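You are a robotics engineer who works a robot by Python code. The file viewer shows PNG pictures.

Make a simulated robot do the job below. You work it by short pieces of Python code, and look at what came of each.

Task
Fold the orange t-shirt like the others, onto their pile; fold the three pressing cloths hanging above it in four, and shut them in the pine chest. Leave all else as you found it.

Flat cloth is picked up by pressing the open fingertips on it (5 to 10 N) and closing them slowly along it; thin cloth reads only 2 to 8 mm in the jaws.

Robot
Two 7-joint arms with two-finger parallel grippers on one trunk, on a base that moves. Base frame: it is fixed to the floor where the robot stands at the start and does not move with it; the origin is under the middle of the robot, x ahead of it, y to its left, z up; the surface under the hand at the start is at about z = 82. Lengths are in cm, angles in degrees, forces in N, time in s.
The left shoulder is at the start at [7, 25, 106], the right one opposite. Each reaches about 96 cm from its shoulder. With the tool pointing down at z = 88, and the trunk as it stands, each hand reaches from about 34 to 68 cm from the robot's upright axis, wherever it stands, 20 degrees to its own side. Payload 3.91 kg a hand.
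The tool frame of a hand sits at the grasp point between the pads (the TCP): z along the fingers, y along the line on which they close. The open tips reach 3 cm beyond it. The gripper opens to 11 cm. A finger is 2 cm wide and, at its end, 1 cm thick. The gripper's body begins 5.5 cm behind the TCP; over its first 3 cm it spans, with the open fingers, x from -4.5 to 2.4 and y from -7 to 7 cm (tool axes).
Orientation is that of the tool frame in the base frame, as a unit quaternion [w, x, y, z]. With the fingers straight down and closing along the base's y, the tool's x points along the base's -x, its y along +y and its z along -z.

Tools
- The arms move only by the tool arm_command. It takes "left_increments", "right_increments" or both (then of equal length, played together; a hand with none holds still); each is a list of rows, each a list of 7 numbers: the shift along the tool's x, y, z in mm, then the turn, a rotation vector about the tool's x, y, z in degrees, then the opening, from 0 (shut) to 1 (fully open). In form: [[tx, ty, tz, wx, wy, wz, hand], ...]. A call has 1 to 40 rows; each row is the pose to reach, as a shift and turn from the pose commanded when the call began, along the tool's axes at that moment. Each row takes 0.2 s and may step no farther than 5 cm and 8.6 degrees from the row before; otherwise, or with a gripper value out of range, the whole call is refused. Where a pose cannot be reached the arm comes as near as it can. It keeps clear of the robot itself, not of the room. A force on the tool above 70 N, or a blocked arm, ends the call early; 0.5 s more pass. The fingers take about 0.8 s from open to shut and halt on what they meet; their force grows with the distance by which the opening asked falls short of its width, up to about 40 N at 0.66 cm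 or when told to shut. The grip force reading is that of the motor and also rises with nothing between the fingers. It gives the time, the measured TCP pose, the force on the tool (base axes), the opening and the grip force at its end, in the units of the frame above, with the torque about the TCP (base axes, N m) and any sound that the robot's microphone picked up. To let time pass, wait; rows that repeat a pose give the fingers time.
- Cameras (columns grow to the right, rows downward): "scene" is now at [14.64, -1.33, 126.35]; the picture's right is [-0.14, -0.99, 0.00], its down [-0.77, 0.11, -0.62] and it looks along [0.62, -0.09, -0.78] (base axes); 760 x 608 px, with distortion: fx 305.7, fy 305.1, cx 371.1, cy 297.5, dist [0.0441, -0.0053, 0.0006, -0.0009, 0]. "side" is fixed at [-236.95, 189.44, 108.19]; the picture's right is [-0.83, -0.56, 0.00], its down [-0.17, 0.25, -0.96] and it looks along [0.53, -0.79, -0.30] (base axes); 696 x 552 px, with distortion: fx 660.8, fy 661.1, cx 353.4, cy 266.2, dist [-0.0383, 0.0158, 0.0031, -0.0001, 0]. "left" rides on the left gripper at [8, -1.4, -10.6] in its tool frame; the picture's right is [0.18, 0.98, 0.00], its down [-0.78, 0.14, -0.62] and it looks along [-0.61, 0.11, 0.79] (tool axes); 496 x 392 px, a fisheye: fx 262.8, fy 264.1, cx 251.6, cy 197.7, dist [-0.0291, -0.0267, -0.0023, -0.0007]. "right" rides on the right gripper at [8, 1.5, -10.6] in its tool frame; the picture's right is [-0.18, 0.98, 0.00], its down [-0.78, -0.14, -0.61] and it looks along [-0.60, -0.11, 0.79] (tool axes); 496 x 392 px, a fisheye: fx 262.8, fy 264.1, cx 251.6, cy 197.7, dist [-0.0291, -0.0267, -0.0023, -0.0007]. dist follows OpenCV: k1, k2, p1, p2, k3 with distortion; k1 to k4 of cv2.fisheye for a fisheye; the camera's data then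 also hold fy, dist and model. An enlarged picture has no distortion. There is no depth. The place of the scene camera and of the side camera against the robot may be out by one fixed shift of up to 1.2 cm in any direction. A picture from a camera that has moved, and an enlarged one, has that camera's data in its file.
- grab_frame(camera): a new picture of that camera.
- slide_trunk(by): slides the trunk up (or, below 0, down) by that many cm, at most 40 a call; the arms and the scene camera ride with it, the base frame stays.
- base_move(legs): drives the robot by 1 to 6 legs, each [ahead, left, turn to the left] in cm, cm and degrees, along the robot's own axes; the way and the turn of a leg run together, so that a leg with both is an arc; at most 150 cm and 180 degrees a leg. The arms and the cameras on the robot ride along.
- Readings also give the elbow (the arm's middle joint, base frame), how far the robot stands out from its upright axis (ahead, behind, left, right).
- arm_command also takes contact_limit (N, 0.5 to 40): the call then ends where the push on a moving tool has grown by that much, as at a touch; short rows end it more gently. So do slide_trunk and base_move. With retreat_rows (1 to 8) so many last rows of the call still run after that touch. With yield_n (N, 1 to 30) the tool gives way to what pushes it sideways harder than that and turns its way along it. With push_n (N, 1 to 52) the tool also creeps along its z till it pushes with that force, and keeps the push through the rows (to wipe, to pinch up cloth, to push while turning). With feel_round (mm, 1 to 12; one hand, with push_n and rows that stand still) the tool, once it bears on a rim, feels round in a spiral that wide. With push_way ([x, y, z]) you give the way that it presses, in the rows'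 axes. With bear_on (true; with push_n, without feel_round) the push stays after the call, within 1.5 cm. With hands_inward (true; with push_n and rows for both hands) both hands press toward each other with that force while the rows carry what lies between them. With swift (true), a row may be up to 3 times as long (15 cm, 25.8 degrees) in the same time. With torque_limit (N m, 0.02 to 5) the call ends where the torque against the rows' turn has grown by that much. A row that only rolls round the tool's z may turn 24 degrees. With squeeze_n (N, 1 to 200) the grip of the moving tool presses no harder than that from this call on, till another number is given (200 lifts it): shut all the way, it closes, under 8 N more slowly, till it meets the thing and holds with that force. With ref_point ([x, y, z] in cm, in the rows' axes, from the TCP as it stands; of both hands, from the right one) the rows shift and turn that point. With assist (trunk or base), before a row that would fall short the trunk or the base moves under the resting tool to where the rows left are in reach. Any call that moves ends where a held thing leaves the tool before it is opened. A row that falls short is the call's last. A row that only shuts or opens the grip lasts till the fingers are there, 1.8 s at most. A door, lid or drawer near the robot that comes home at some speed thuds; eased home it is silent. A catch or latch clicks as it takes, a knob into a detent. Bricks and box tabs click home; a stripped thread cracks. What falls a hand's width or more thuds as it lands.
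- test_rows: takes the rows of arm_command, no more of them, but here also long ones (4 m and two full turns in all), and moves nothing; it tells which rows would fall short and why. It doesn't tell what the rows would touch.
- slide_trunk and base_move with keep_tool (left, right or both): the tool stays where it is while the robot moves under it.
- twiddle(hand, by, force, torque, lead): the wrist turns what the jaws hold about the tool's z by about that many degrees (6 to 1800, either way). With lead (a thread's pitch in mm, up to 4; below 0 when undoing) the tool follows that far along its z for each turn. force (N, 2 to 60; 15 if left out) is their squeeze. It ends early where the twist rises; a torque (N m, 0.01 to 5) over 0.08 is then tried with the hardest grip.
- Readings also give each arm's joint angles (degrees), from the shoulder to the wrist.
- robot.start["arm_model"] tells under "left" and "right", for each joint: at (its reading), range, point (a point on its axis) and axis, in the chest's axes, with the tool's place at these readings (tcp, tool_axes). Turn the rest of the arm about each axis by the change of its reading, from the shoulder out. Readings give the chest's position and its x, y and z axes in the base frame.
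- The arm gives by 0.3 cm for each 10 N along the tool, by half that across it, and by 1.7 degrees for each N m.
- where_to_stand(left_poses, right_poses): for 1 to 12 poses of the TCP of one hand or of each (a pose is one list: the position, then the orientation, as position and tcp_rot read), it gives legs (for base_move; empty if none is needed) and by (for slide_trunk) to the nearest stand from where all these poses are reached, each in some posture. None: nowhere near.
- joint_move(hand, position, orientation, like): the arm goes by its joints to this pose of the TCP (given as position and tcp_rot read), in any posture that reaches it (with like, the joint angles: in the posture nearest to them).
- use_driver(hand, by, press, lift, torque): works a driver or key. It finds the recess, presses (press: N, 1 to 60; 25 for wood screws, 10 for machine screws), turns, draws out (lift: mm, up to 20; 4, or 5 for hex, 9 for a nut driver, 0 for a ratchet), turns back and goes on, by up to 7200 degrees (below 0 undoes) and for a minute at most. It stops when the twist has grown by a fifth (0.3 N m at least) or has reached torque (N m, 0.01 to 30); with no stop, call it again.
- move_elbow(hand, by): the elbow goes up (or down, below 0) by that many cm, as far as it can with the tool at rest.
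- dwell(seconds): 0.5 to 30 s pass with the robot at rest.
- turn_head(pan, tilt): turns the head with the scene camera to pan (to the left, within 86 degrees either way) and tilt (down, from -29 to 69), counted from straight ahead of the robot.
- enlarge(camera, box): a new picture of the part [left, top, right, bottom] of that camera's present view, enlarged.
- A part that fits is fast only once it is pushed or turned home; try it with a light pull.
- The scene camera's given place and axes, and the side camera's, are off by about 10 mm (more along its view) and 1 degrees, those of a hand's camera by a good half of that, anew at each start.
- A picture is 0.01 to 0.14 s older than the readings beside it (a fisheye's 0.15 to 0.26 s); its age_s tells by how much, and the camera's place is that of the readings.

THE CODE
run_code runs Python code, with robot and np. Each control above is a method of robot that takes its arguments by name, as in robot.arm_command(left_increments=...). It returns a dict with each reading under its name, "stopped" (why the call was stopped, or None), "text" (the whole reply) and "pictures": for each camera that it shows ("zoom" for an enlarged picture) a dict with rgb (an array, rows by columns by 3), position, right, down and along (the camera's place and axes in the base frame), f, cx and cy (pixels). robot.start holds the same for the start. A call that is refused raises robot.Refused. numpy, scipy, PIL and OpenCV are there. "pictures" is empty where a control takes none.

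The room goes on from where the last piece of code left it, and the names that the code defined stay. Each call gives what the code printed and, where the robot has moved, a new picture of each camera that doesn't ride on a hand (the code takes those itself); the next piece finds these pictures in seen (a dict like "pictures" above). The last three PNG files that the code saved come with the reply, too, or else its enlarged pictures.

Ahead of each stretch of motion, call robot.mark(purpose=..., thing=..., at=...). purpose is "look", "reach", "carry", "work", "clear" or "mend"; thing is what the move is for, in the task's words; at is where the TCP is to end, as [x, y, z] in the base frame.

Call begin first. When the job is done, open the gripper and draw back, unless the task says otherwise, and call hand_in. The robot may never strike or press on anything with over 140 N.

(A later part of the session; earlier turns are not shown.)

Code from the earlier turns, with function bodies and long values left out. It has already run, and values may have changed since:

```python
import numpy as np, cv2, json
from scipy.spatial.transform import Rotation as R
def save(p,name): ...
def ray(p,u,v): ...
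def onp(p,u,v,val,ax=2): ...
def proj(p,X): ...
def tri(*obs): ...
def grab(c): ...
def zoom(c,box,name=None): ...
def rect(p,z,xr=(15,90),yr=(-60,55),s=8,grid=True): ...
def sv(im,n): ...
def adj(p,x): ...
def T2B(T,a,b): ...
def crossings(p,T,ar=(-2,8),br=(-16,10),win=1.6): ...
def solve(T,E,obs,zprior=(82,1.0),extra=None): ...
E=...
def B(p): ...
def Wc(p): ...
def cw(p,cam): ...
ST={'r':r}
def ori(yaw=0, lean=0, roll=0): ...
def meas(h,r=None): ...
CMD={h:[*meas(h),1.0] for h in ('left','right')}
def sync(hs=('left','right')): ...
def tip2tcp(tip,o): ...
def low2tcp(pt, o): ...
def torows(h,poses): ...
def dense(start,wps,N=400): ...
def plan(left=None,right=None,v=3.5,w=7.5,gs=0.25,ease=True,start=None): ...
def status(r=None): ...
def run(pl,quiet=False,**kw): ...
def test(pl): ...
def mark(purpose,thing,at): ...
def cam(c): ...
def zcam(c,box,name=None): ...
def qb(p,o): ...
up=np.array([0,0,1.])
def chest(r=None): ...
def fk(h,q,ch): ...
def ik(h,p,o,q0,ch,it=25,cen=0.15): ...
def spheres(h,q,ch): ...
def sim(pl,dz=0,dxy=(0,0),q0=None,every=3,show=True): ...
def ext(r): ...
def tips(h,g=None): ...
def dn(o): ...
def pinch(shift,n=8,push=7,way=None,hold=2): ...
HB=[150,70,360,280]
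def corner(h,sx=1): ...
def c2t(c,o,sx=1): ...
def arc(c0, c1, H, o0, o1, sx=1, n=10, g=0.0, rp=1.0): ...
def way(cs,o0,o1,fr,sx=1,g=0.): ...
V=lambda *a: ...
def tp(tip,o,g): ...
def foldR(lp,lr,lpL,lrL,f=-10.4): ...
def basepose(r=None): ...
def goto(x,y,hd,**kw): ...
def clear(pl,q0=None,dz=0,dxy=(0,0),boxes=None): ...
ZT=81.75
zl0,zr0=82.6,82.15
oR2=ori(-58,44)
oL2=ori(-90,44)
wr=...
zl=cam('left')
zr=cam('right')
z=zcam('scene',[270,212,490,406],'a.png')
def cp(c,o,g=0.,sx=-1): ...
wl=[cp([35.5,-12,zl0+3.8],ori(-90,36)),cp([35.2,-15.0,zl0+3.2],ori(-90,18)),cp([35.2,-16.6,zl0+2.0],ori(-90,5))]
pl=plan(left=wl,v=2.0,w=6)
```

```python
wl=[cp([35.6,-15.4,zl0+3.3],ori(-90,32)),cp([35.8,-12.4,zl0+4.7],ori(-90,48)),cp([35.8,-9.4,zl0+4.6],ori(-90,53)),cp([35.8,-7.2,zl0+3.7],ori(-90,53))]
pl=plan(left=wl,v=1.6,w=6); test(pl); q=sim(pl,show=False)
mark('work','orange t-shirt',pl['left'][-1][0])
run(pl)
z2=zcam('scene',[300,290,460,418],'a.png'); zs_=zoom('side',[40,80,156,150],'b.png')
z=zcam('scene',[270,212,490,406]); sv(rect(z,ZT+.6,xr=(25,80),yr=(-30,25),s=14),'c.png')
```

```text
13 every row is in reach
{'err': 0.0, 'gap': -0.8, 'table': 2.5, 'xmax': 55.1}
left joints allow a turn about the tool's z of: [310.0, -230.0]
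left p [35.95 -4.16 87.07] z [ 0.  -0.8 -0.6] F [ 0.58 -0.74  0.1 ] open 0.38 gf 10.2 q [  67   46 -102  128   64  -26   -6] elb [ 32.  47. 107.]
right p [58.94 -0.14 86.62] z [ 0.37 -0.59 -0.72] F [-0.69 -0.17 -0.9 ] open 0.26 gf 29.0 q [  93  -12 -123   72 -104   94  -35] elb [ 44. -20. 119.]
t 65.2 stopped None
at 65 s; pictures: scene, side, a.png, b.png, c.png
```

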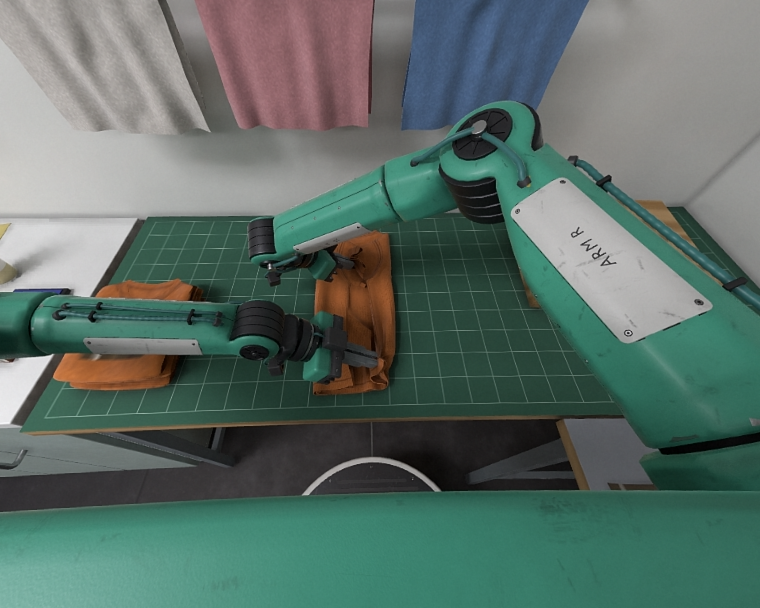

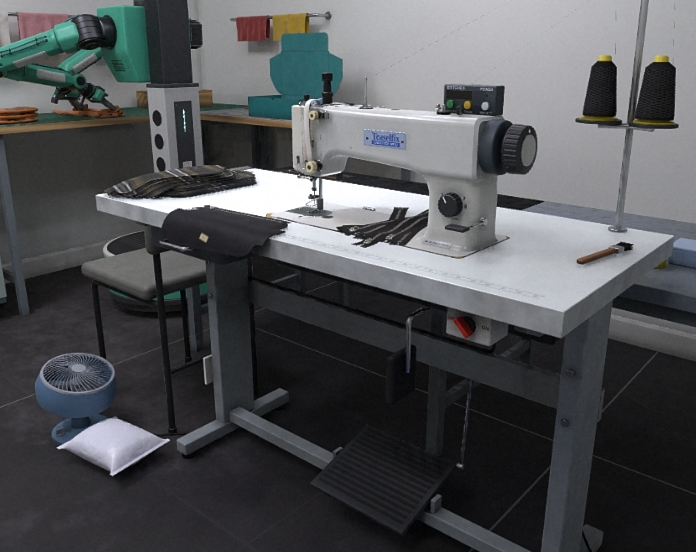

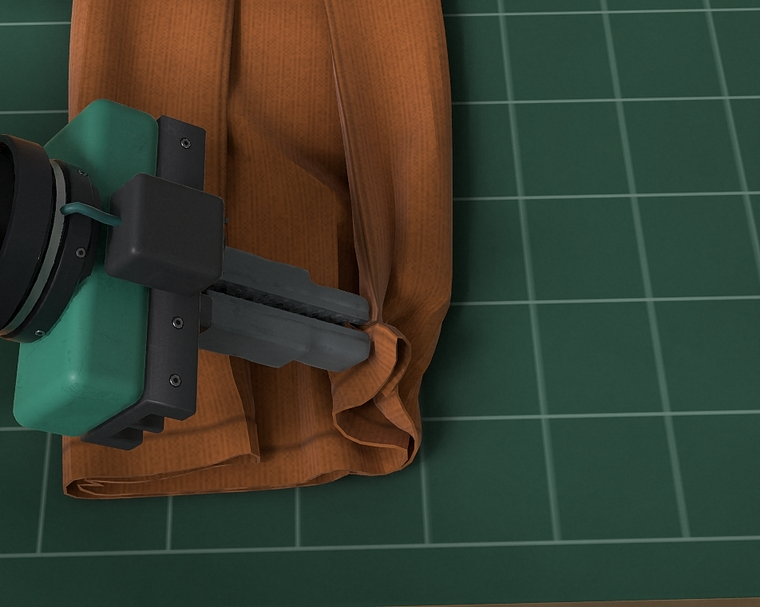

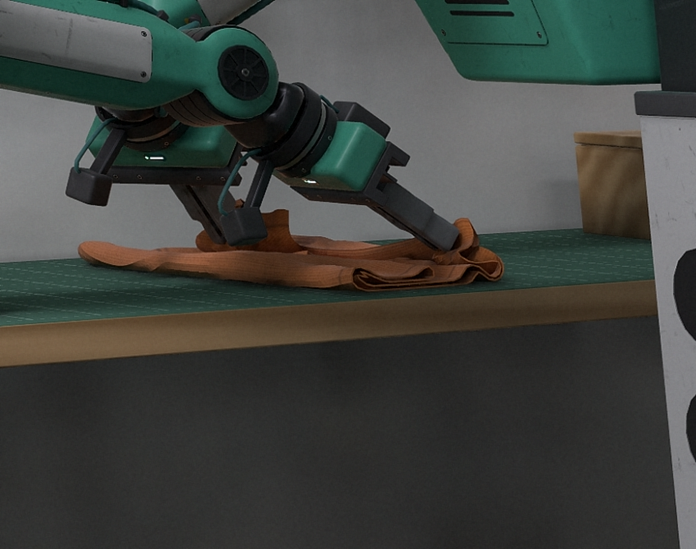

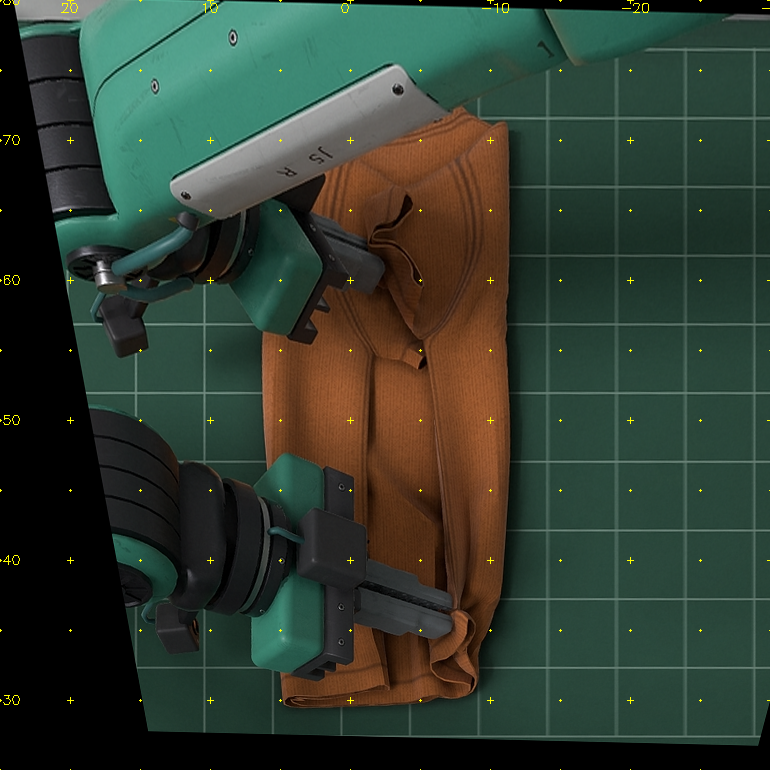

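```python
pl_,ol_,_=CMD['left']; pr_,or_,_=CMD['right']
pl=plan(left=[(pl_+V(-0.3,0.7,-0.6),ori(-90,50),0.05),(pl_+V(-1.8,1.3,-0.9),ori(-90,47),.33),(pl_+V(-2.0,4,-0.7),ori(-90,42),.33),(pl_+V(-2,5,4),ori(-90,25),.2)],
        right=[(pr_+V(0,0.5,-0.3),or_,0.05),(pr_+V(-0.3,1.2,-0.4),or_,.3),(pr_+V(-1,3.5,0),ori(-60,40),.3),(pr_+V(-1,4,5),ori(-70,22),.2)],v=2,gs=0.07,ease=False)
test(pl); q=sim(pl,show=False)
mark('clear','orange t-shirt',pl['right'][-1][0])
run(pl)
z=zcam('scene',[270,212,490,406],'a.png'); zs_=zoom('side',[40,80,156,150],'b.png')
sv(rect(z,ZT+.6,xr=(25,80),yr=(-30,25),s=14),'c.png')
```

```text
10 every row is in reach
{'err': 0.0, 'gap': 5.6, 'table': 2.7, 'xmax': 60.7}
left joints allow a turn about the tool's z of: [210.0, -170.0]
right joints allow a turn about the tool's z of: [200.0, -130.0]
left p [33.87  0.91 91.02] z [-0.   -0.43 -0.9 ] F [ 0.14 -0.39 -0.2 ] open 2.12 gf 0.0 q [  81   44 -101  138   70  -59    7] elb [ 35.  46. 113.]
right p [57.93  3.87 91.72] z [ 0.13 -0.35 -0.93] F [-0.32  0.17 -0.5 ] open 2.15 gf 0.0 q [  93   -7 -109   71  -93   92  -32] elb [ 45. -24. 120.]
t 68.2 stopped None
at 68 s; pictures: scene, side, a.png, b.png, c.png
```

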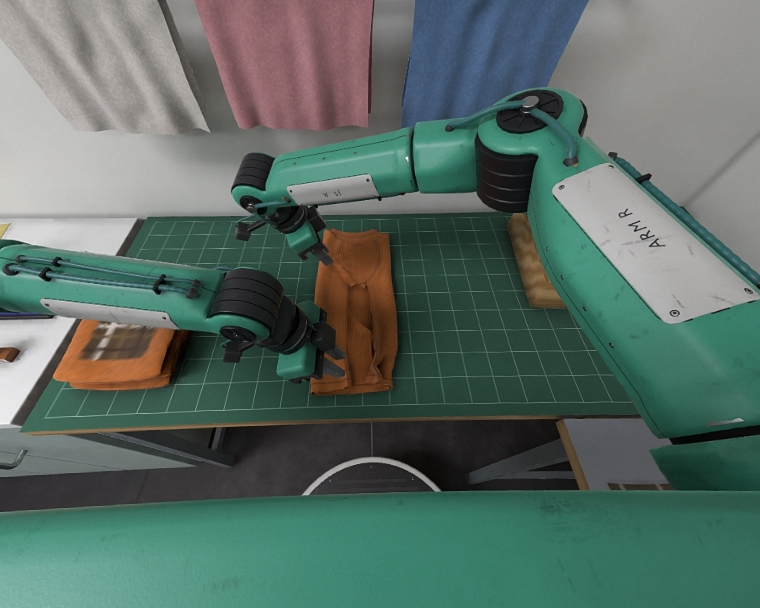

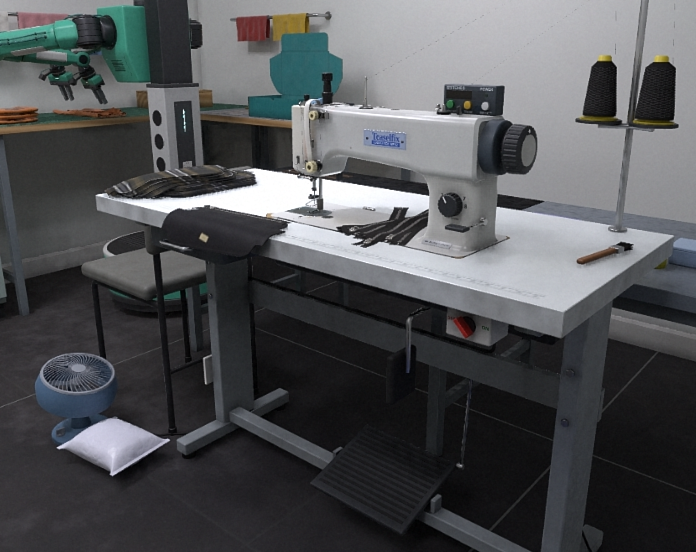

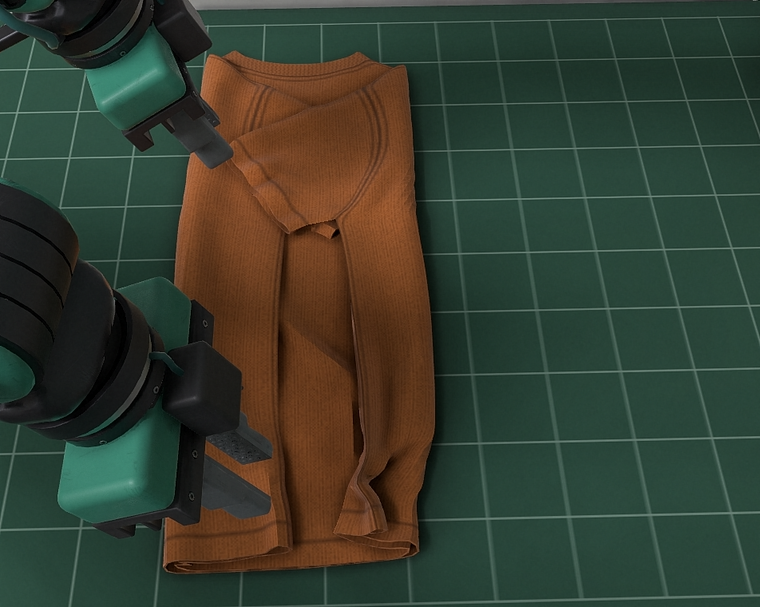

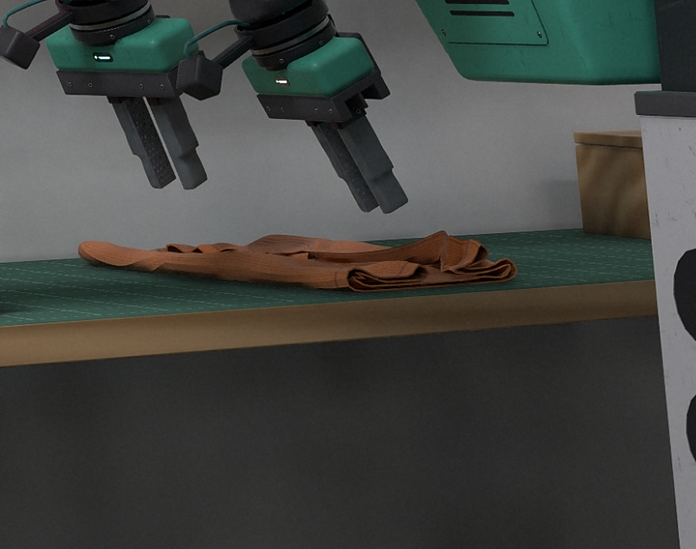

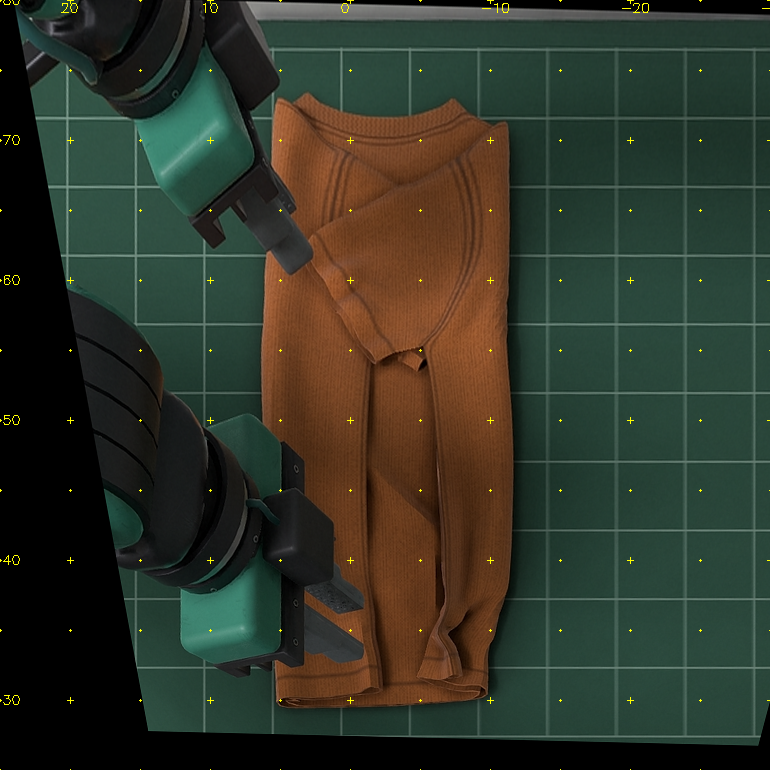

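```python
status(); print(basepose())
def Ry(a): return R.from_euler('y',a,degrees=True)
def Rz(a): return R.from_euler('z',a,degrees=True)
def Rx(a): return R.from_euler('x',a,degrees=True)
oA={'left':ori(-90,25),'right':ori(90,25)}
print(oA['left'].apply([0,0,1]),oA['right'].apply([0,0,1]),(Ry(-70)*oA['left']).apply([0,0,1]))
def half(h,y,x0,x1,rot=72):
    pts=[(x0,82.6,0),(x0-3,87,8),(x0-10,94,22),((x0+x1)/2,97.5,38),(x1+10,94,54),(x1+3,88.5,66),(x1,85.3,rot)]
    return [tp([x,y,z_],Ry(-a)*oA[h],0) for x,z_,a in pts]
wl=half('left',2.8,70,32); wr=half('right',-8.3,69,32)
pl=plan(left=wl[1:],right=wr[1:],start={'left':wl[0],'right':wr[0]})
for dxy,dz in [((0,0),0),((-6,2.5),0),((-6,2.5),-6),((-9,2.5),-4)]:
  for qr in ([80,30,-95,70,-90,60,120],[80,30,-95,70,90,-60,-60]):
    print(dxy,dz,qr); q=sim(pl,dxy=dxy,dz=dz,q0={'left':[80,30,-95,70,90,-60,-60],'right':qr},every=6)
```

```text
left p [33.87  0.91 91.02] z [-0.   -0.43 -0.9 ] F [ 0.14 -0.39 -0.2 ] open 2.12 gf 0.0 q [  81   44 -101  138   70  -59    7] elb [ 35.  46. 113.]
right p [57.93  3.87 91.72] z [ 0.13 -0.35 -0.93] F [-0.32  0.17 -0.5 ] open 2.15 gf 0.0 q [  93   -7 -109   71  -93   92  -32] elb [ 45. -24. 120.]
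t 68.2 stopped None
[-1.97 -5.6  -0.04]
[ 0.   -0.42 -0.91] [ 0.    0.42 -0.91] [ 0.85 -0.42 -0.31]
(0, 0) 0 [80, 30, -95, 70, -90, 60, 120]
0 err 0.0 gap 9.4 tab 7.8 xhi 74 [ 75  27 -87  70  97 -64 -52] [ 77  22 -90  70 -83  61 132]
6 err 0.0 gap 9.4 tab 15.8 xhi 59 [ 80  46 -86 120  61 -59 -17] [  64   36  -68  119 -126   73  161]
12 err 8.5 gap 12.8 tab 5.0 xhi 34 [ 52  50 -96 143 -12 -75   2] [  45   39  -85  143 -163   83  171]
16 err 21.1 gap 14.8 tab -2.7 xhi 26 [  26   50 -100  142  -55  -72    2] [  41   41 -109  143 -163   88  171]
{'err': 21.1, 'gap': 9.4, 'table': -2.7, 'xmax': 73.7}
(0, 0) 0 [80, 30, -95, 70, 90, -60, -60]
0 err 0.0 gap 9.4 tab 7.8 xhi 74 [ 75  27 -87  70  97 -64 -52] [ 75  22 -87  70  95 -63 -47]
6 err 0.0 gap 9.4 tab 17.7 xhi 59 [ 80  46 -86 120  61 -59 -17] [ 81  39 -88 119  58 -61 -10]
12 err 5.5 gap 12.4 tab 5.0 xhi 36 [ 52  50 -96 143 -12 -75   2] [  58   37 -101  143  -11  -84    6]
16 err 0.0 gap 9.4 tab -1.0 xhi 21 [  26   50 -100  142  -55  -72    2] [  30   38 -104  139  -52  -80   -1]
{'err': 5.5, 'gap': 9.4, 'table': -1.0, 'xmax': 73.7}
(-6, 2.5) 0 [80, 30, -95, 70, -90, 60, 120]
0 err 0.0 gap 9.4 tab 7.8 xhi 74 [ 76  16 -85  49 100 -67 -62] [ 77  17 -89  53 -78  65 120]
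6 err 0.0 gap 9.4 tab 17.7 xhi 59 [ 81  39 -87 108  65 -57 -22] [  77   39  -81  109 -117   60  157]
12 err 3.5 gap 7.1 tab -9.1 xhi 31 [ 58  45 -93 141  -4 -71   2] [ -12  -10  -17  141 -163   73   84]
16 err 0.0 gap 9.4 tab -1.5 xhi 18 [ 35  45 -98 137 -44 -71   3] [ -39  -14  -14  137 -154   37   50]
{'err': 3.5, 'gap': 7.1, 'table': -9.1, 'xmax': 73.7}
(-6, 2.5) 0 [80, 30, -95, 70, 90, -60, -60]
0 err 0.0 gap 9.4 tab 7.8 xhi 74 [ 76  16 -85  49 100 -67 -62] [ 76  17 -85  53  99 -66 -60]
6 err 0.0 gap 9.4 tab 17.7 xhi 59 [ 81  39 -87 108  65 -57 -22] [ 81  39 -87 109  64 -57 -21]
12 err 0.0 gap 9.4 tab 8.3 xhi 32 [ 58  45 -93 141  -4 -71   2] [ 58  45 -93 141  -4 -71   2]
16 err 0.0 gap 9.4 tab -1.0 xhi 18 [ 35  45 -98 137 -44 -71   3] [ 35  44 -98 137 -44 -71   3]
{'err': 0.0, 'gap': 9.4, 'table': -1.0, 'xmax': 73.7}
(-6, 2.5) -6 [80, 30, -95, 70, -90, 60, 120]
0 err 0.0 gap 9.4 tab 7.8 xhi 74 [ 80  17 -84  53 101 -71 -59] [ 82  19 -89  56 -76  68 123]
6 err 0.0 gap 9.4 tab 17.7 xhi 59 [ 87  39 -85 109  72 -60 -23] [  87   39  -85  110 -109   60  158]
12 err 3.0 gap 10.2 tab -0.5 xhi 34 [ 70  45 -94 143   7 -76   4] [  39   39  -62  143 -163   79  159]
16 err 1.9 gap 9.1 tab -7.3 xhi 14 [  44   44 -101  143  -36  -78    0] [ -38  -18  -17  143 -162   47   54]
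{'err': 6.8, 'gap': 8.9, 'table': -13.6, 'xmax': 73.7}
(-6, 2.5) -6 [80, 30, -95, 70, 90, -60, -60]
0 err 0.0 gap 9.4 tab 7.8 xhi 74 [ 80  17 -84  53 101 -71 -59] [ 80  18 -85  56 101 -70 -57]
6 err 0.0 gap 9.4 tab 17.7 xhi 59 [ 87  39 -85 109  72 -60 -23] [ 87  39 -85 110  71 -60 -22]
12 err 2.2 gap 10.7 tab 7.5 xhi 34 [ 70  45 -94 143   7 -76   4] [ 70  44 -94 143   7 -76   4]
16 err 1.8 gap 10.2 tab -2.3 xhi 14 [  44   44 -101  143  -36  -78    0] [  44   43 -101  143  -36  -78    0]
{'err': 3.5, 'gap': 9.4, 'table': -2.3, 'xmax': 73.7}
(-9, 2.5) -4 [80, 30, -95, 70, -90, 60, 120]
0 err 0.0 gap 9.4 tab 7.8 xhi 74 [ 79  11 -83  39 101 -72 -67] [ 80  13 -87  44 -75  70 115]
6 err 0.0 gap 9.4 tab 17.7 xhi 59 [ 85  37 -85 103  71 -58 -27] [  87   38  -87  104 -109   57  155]
12 err 2.7 gap 8.4 tab -4.5 xhi 30 [ 66  45 -91 140   6 -70   2] [  26   33  -48  140 -163   75  144]
16 err 0.0 gap 9.4 tab -7.6 xhi 14 [ 43  45 -97 140 -35 -72   1] [ -32  -17  -14  140 -161   46   56]
{'err': 3.2, 'gap': 7.3, 'table': -11.4, 'xmax': 73.7}
(-9, 2.5) -4 [80, 30, -95, 70, 90, -60, -60]
0 err 0.0 gap 9.4 tab 7.8 xhi 74 [ 79  11 -83  39 101 -72 -67] [ 79  13 -84  44 101 -71 -64]
6 err 0.0 gap 9.4 tab 17.7 xhi 59 [ 85  37 -85 103  71 -58 -27] [ 85  38 -85 104  71 -58 -26]
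12 err 0.0 gap 9.4 tab 8.3 xhi 30 [ 66  45 -91 140   6 -70   2] [ 66  45 -91 140   6 -70   2]
16 err 0.0 gap 9.4 tab -1.0 xhi 14 [ 43  45 -97 140 -35 -72   1] [ 43  44 -97 140 -35 -72   1]
{'err': 0.0, 'gap': 9.4, 'table': -1.0, 'xmax': 73.7}
at 68 s; pictures: none, as the robot has not moved
```

```python
sync()
ob=ori(-90,8)
wl=[tp([38.5,-5.0,87.5],ori(-90,12),.06),tp([39.5,-7.2,85.2],ob,.06),tp([38.5,-7.2,84.2],ob,.06)]
wr=[(V(56,-8,96),ori(-80,10),.36),(V(52,-20,98),ori(-90,-5),.36),(V(50,-24,98),ori(-95,-10),.36)]
pl=plan(left=wl,right=wr); test(pl); q=sim(pl,show=False)
mark('mend','orange t-shirt',tip2tcp([30.5,-6.8,83.5],ob))
run(pl,quiet=True)
pl=plan(left=[tp([35,-7.0,83.7],ob,.06),tp([31,-6.8,83.5],ob,.06),tp([31,-6,87],ob,.1)],v=1.4,ease=False)
pl2=plan(left=[tp([38,3,91],ori(-90,15),.25),tp([52,9,92],oA['left'],.36)],start={'left':pl['left'][-1]})
pl={'left':pl['left']+pl2['left']}
test(pl); run(pl)
z=zcam('scene',[270,212,490,406],'a.png'); zs_=zoom('side',[40,80,156,150],'b.png')
```

```text
11 every row is in reach
{'err': 0.0, 'gap': 4.0, 'table': 10.0, 'xmax': 62.9}
left joints allow a turn about the tool's z of: [180.0, -180.0]
right joints allow a turn about the tool's z of: [190.0, -150.0]
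19 every row is in reach
left joints allow a turn about the tool's z of: [140.0, -210.0]
left p [52.05 10.24 94.83] z [-0.   -0.42 -0.91] F [ 0.33 -0.27 -0.2 ] open 4.03 gf 0.0 q [ 86  51 -95 111  98 -62 -34] elb [ 32.  49. 116.]
right p [ 49.89 -23.92  97.96] z [ 0.01  0.17 -0.98] F [ 0.41 -0.06  0.1 ] open 3.94 gf 0.0 q [ 95  50 -99 116 -86  75 -20] elb [ 32. -60. 121.]
t 75.7 stopped None
at 76 s; pictures: scene, side, a.png, b.png
```

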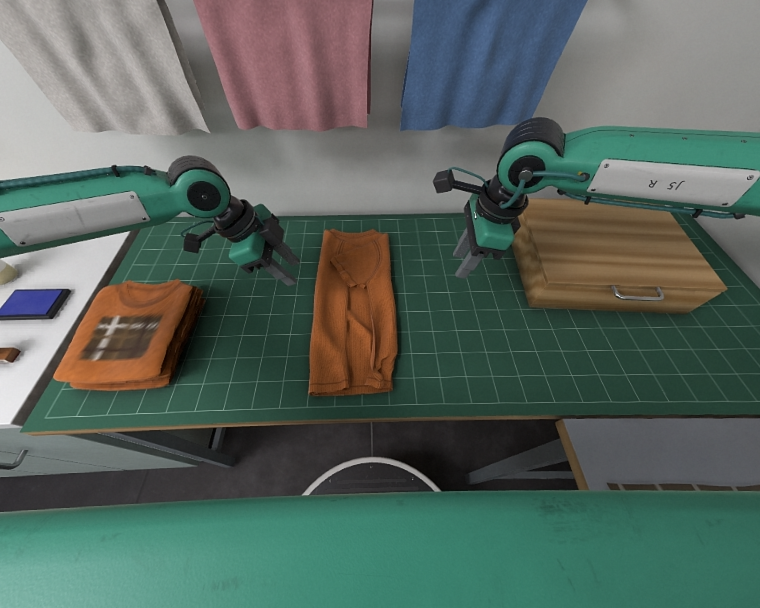

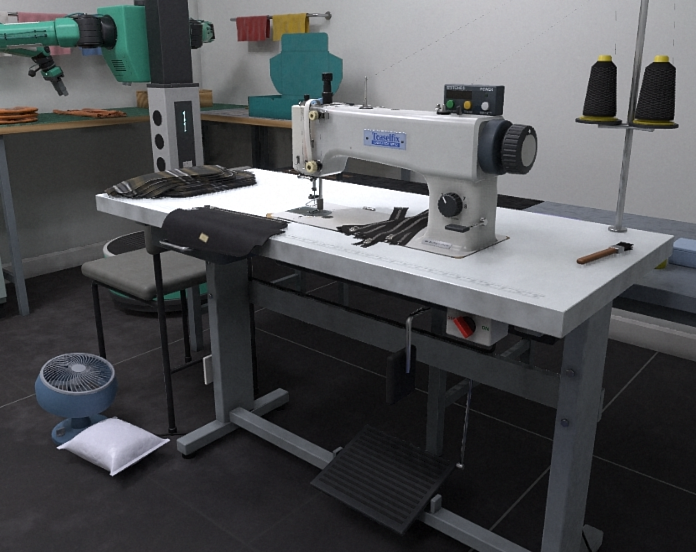

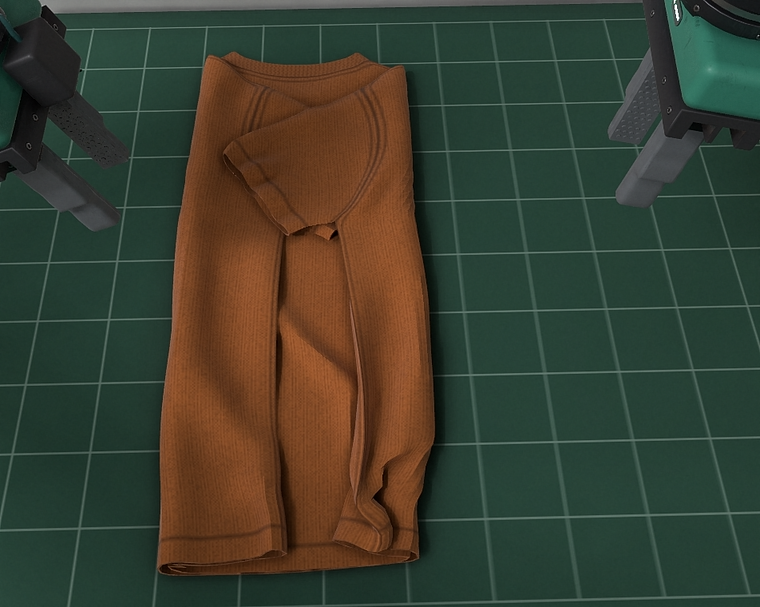

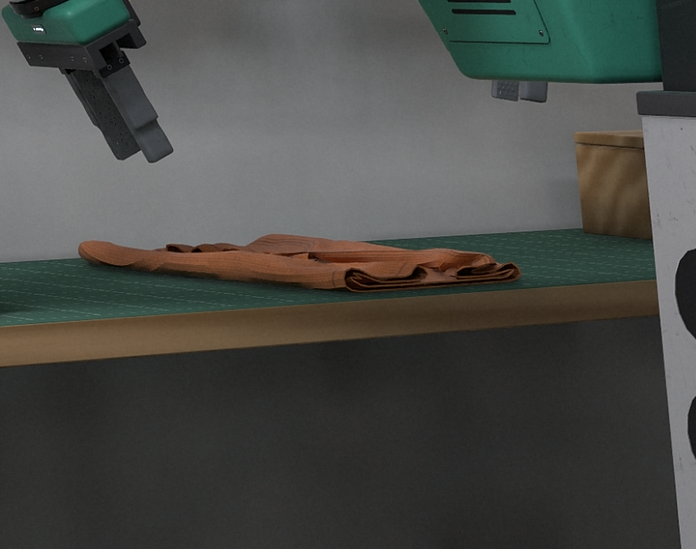

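```python
sS=cam('scene'); zS=z
sv(rect(z,ZT+.8,xr=(25,80),yr=(-30,25),s=14),'c.png')
mark('reach','orange t-shirt',[69,-9.6,85.3])
goto(-8,-3,0)
ch=chest(); q0=np.array(ST['r']['right_joint angles'])
pt=V(55,-17,95)
q1,e,a,_=ik('right',pt,oA['right'],[85,45,-95,100,95,-62,-40],ch); print(q0,q1,e,a)
ql=np.array(ST['r']['left_joint angles']); Sl=spheres('left',ql,ch)
for s in np.linspace(0,1,7):
    q=q0+(q1-q0)*s; P=fk('right',q,ch)[0]; S=spheres('right',q,ch)
    print(P,'xmax',(S[:,0]+S[:,3]).max().round(1),'zmin',(S[:,2]-S[:,3]).min().round(1),'gap',(np.linalg.norm(Sl[:,None,:3]-S[None,:,:3],axis=2)-Sl[:,None,3]-S[None,:,3]).min().round(1))
```

```text
trunk travel left (down, up): [-62.0, 32.0]
robot x, y, heading: [-8.2, -2.07, -6.2]
chest position: [-7.52, -2.06, 118.43]
head pan, tilt: [-0.1, 54.9]
base W [-7.94 -2.92 -0.14]
[ 95.3  50.  -99.  116.1 -85.8  74.6 -19.9] [ 83.2   41.26 -89.37  92.72 101.26 -67.17 -42.33] 2.929642751054232e-14 6.524499203704322e-14
[ 43.71 -21.19  98.13] xmax 51.5 zmin 95.1 gap 25.2
[ 42.69 -10.99 103.17] xmax 51.2 zmin 100.6 gap 20.5
[ 48.45  -6.08 110.87] xmax 56.6 zmin 105.7 gap 16.7
[ 58.27  -7.69 113.68] xmax 63.1 zmin 106.2 gap 20.9
[ 65.13 -12.7  108.58] xmax 67.7 zmin 103.2 gap 27.0
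[ 63.74 -16.47  99.77] xmax 66.1 zmin 97.2 gap 28.0
[ 55. -17.  95.] xmax 63.0 zmin 92.1 gap 27.2
at 77 s; pictures: scene, side, c.png
```

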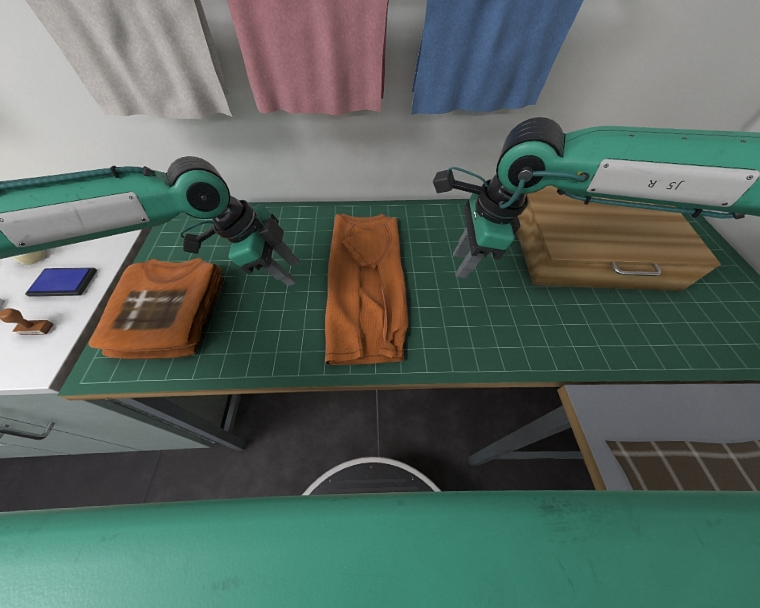

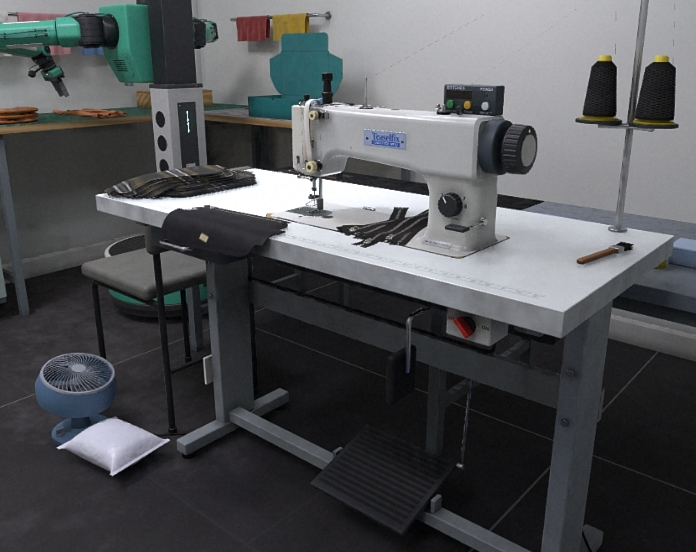

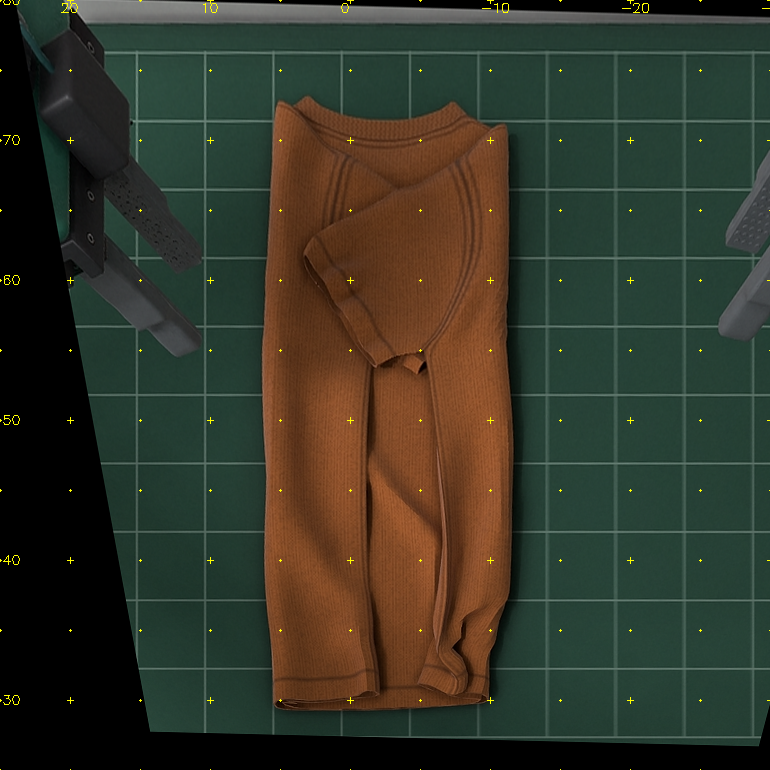

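```python
def cw(p,cam):
    q=adj(p,E[cam])
    for k in ('position','right','down','along'): q[k]=Wc(q[k])
    if cam=='scene': q['position']=q['position']+[0,0,0.45]
    return q
pt=V(49,-17,95)
q1,e,a,_=ik('right',pt,oA['right'],[85,45,-95,100,95,-62,-40],ch)
qq=qb(pt,oA['right'])
ext(robot.joint_move(hand='right',position=qq[:3],orientation=qq[3:],like=[float(v) for v in q1])); status()
zS=dict(zS); zS['position']=zS['position']+[0,0,0.45]
print([onp(zS,u,v,ZT+h) for u,v,h in [(233,52,.5),(359,53,.5),(207,56,1.3),(404,66,1.3),(160,573,.3),(418,560,.3)]])
gl=V(71.0,3.0,82.5); gr=V(70.2,-8.4,82.5)
pl=plan(left=[cp(gl+[-6,1.5,6],oA['left'],.4,1),cp(gl+[-0.5,0,2.3],oA['left'],.4,1)],right=[cp(gr+[-6,-1.5,6],oA['right'],.4,1),cp(gr+[-0.5,0,2.3],oA['right'],.4,1)])
test(pl); q=sim(pl,show=False); clear(pl)
```

```text
trunk travel left (down, up): [-62.0, 32.0]
robot x, y, heading: [-8.18, -2.07, -6.2]
chest position: [-7.56, -2.06, 118.51]
head pan, tilt: [-0.1, 54.9]
left p [46.07 12.95 94.79] z [ 0.   -0.42 -0.91] F [ 0.35 -0.47 -0.1 ] open 4.03 gf 0.0 q [ 86  51 -94 111  98 -62 -34] elb [ 26.  52. 116.]
right p [ 48.94 -16.98  95.01] z [-0.    0.42 -0.91] F [0.87 0.29 0.5 ] open 3.94 gf 0.1 q [ 81  47 -87 106  97 -66 -34] elb [ 28. -56. 114.]
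t 81.8 stopped None
[array([73.89,  3.19, 82.25]), array([73.47, -7.55, 82.25]), array([72.6 ,  5.23, 83.05]), array([ 70.97, -11.21,  83.05]), array([29.76,  5.47, 82.05]), array([30.16, -9.89, 82.05])]
10 every row is in reach
{'err': 0.0, 'gap': 7.9, 'table': 9.4, 'xmax': 75.5}
{('left', 'wall'): (0.8, 'row', 9, 'sph', 16), ('right', 'wall'): (1.6, 'row', 9, 'sph', 17)}
at 82 s; pictures: scene, side
```

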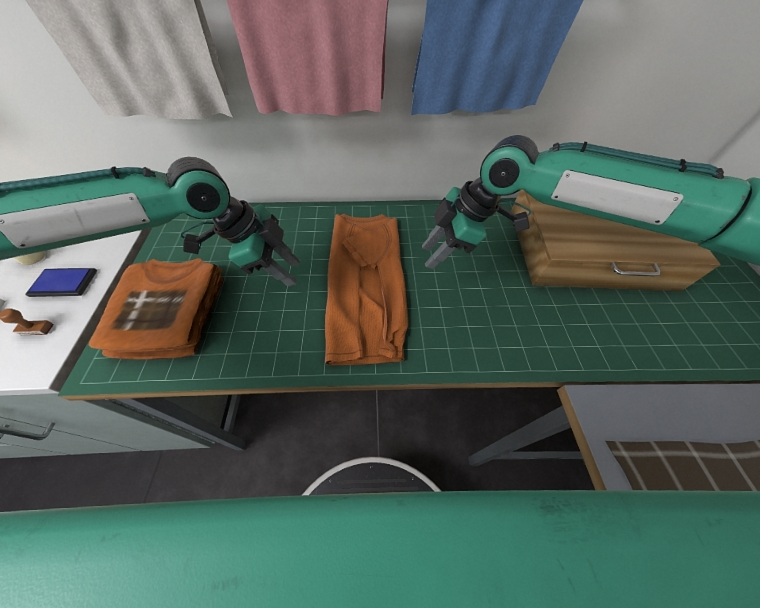

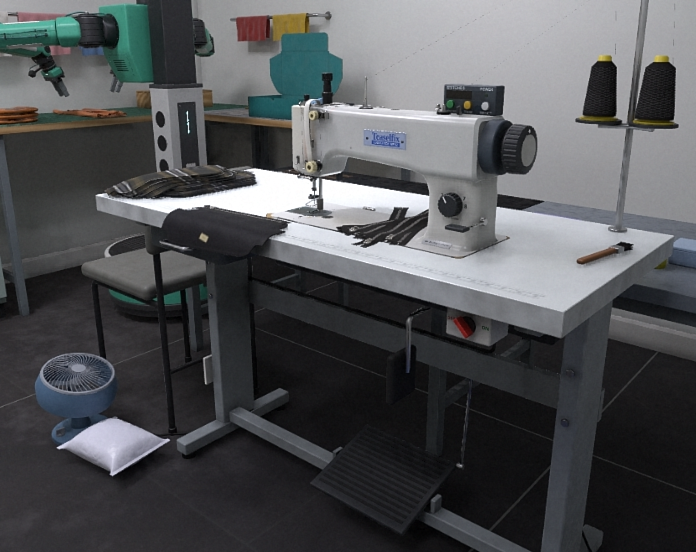

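```python
oA={'left':ori(-90,30),'right':ori(90,30)}
gl=V(69.8,3.4,82.6); gr=V(68.9,-9.1,82.5)
pl=plan(left=[cp(gl+[-9,2,4.5],oA['left'],.4,1),cp(gl+[-0.3,0,1.9],oA['left'],.4,1)],right=[cp(gr+[-9,-2,4.5],oA['right'],.4,1),cp(gr+[-0.3,0,1.9],oA['right'],.4,1)])
test(pl); q=sim(pl,show=False); clear(pl)
mark('reach','orange t-shirt',pl['left'][-1][0])
run(pl)
l1=cam('left'); r1=cam('right'); sv(np.concatenate([l1['rgb'],r1['rgb']],1),'l.png')
sv(np.concatenate([rect(p,ZT+.8,xr=(60,82),yr=(-14,8),s=22) for p in (l1,r1)],1),'b.png')
zs_=zoom('side',[20,30,180,150],'a.png')
```

```text
10 every row is in reach
{'err': 0.0, 'gap': 9.3, 'table': 7.9, 'xmax': 74.5}
{('left', 'wall'): (1.8, 'row', 9, 'sph', 16), ('right', 'wall'): (2.7, 'row', 9, 'sph', 17)}
left joints allow a turn about the tool's z of: [100.0, -250.0]
right joints allow a turn about the tool's z of: [240.0, -110.0]
left p [69.43  4.05 87.62] z [-0.   -0.51 -0.86] F [ 0.65 -0.43 -0.2 ] open 4.32 gf 0.1 q [ 77  17 -87  50 108 -66 -65] elb [ 37.  32. 110.]
right p [68.71 -9.74 87.48] z [-0.    0.5  -0.87] F [0.8  0.08 0.2 ] open 4.26 gf 0.1 q [ 75  18 -82  52 104 -68 -63] elb [ 37. -38. 109.]
t 84.4 stopped None
at 84 s; pictures: scene, side, l.png, b.png, a.png
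```

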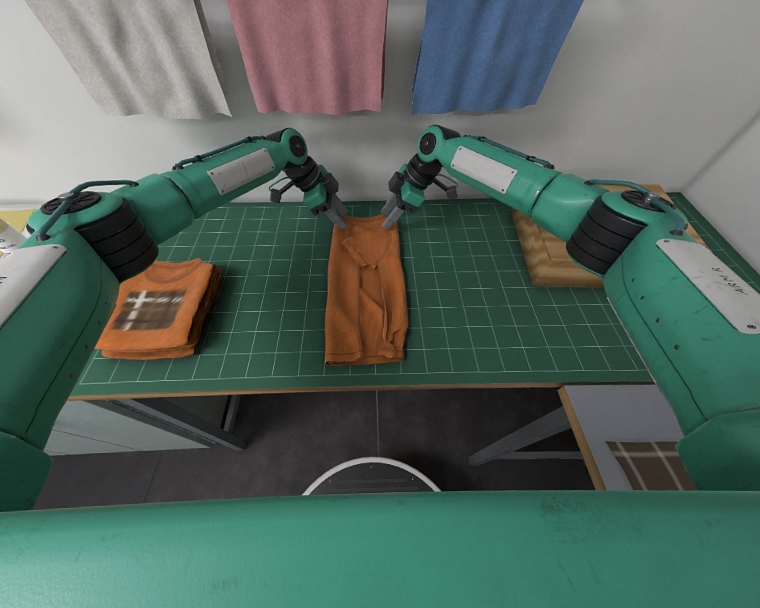

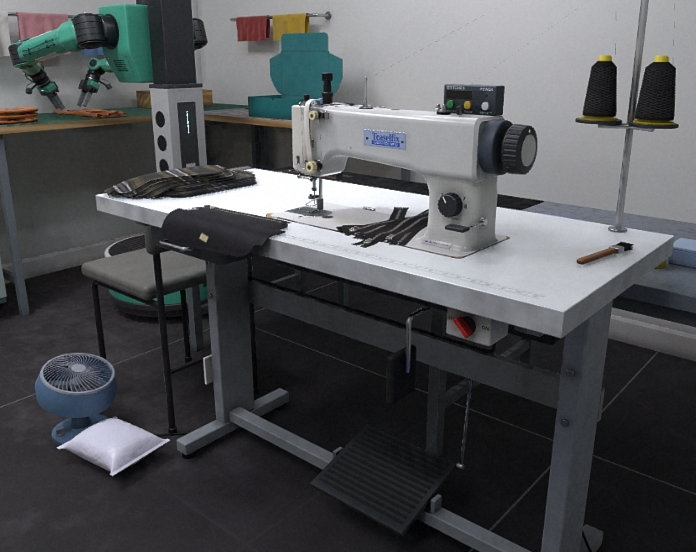

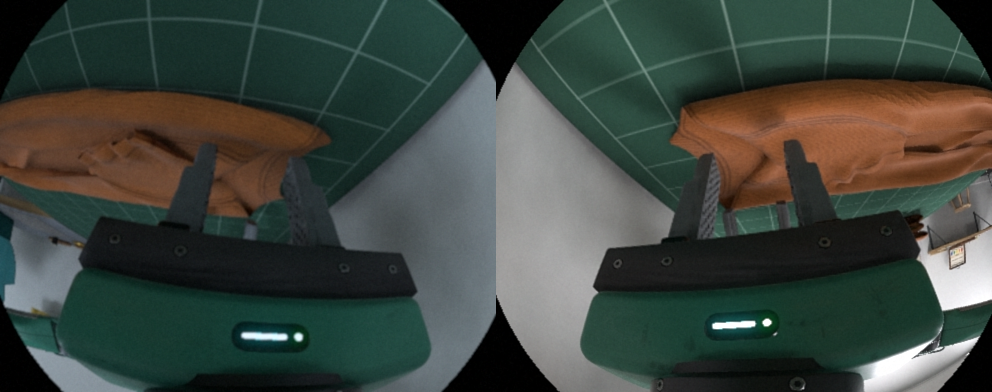

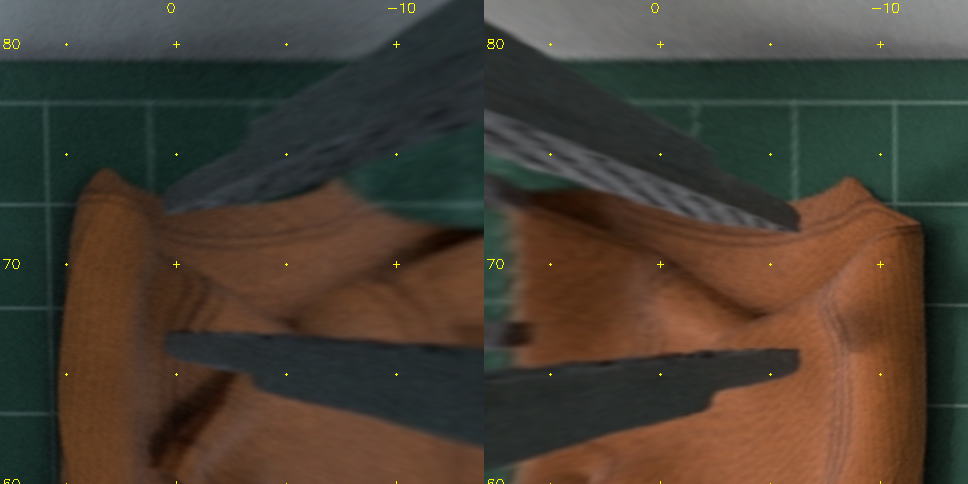

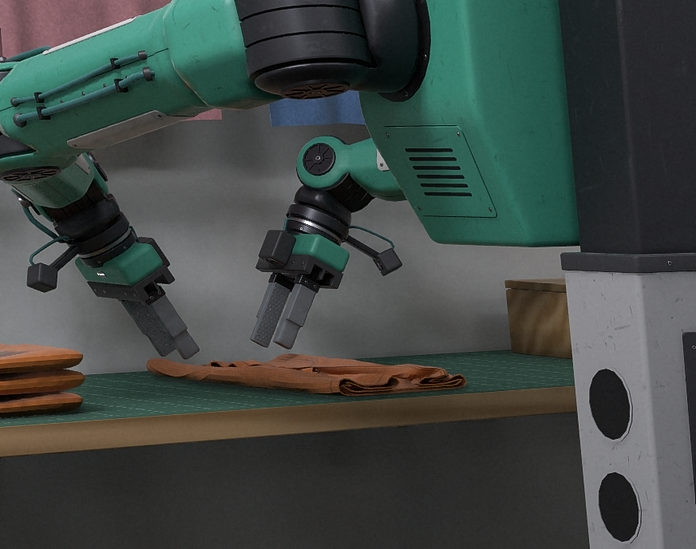

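```python
gl=V(70.0,3.5,82.7); gr=V(69.3,-9.5,82.6)
pL=c2t(gl,oA['left']); pR=c2t(gr,oA['right']); wy=dn(oA['left'])
mark('reach','orange t-shirt',pL)
r=run({'left':[(pL+0.9*up,oA['left'],.4)]+[(pL+0.3*up,oA['left'],.4)]*6,'right':[(pR+0.9*up,oA['right'],.4)]+[(pR+0.3*up,oA['right'],.4)]*6},push_n=8,push_way=wy)
print(corner('left'),corner('right'))
fz=[Wc(r[h+'_wrist_force'])[2] for h in ('left','right')]
if min(fz)>4:
    mark('work','orange t-shirt',pL+[-1.9,0,0])
    r=pinch({'left':[-1.9,0,0],'right':[-1.9,0,0]},n=10,push=8,way=wy)
zl=zcam('left',HB); zr=zcam('right',HB); sv(np.concatenate([zl['rgb'],zr['rgb']],1),'l.png')
z=zcam('scene',[300,180,440,292],'a.png')
```

```text
left joints allow a turn about the tool's z of: [100.0, -250.0]
right joints allow a turn about the tool's z of: [240.0, -100.0]
left p [70.02  4.08 85.88] z [-0.   -0.5  -0.87] F [ 1.62 -0.13  7.1 ] open 4.32 gf 0.1 q [ 76  15 -86  45 108 -67 -68] elb [ 37.  30. 109.]
right p [ 69.43 -10.13  85.22] z [-0.01  0.5  -0.87] F [ 0.44 -0.36  9.  ] open 4.26 gf 0.2 q [ 74  16 -82  46 104 -68 -67] elb [ 37. -37. 108.]
t 86.0 stopped None
[70.01  3.45 82.78] [69.41 -9.49 82.12]
left joints allow a turn about the tool's z of: [100.0, -240.0]
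right joints allow a turn about the tool's z of: [240.0, -110.0]
left p [68.23  4.11 85.88] z [ 0.   -0.51 -0.86] F [ 1.16 -0.48  9.  ] open 0.35 gf 11.4 q [ 75  18 -86  52 107 -65 -64] elb [ 37.  33. 109.]
right p [ 67.59 -10.12  85.27] z [ 0.    0.5  -0.86] F [3.16 0.54 7.4 ] open 0.26 gf 16.7 q [ 73  19 -82  54 102 -66 -63] elb [ 36. -39. 107.]
t 88.8 stopped None
at 89 s; pictures: scene, side, l.png, a.png
```

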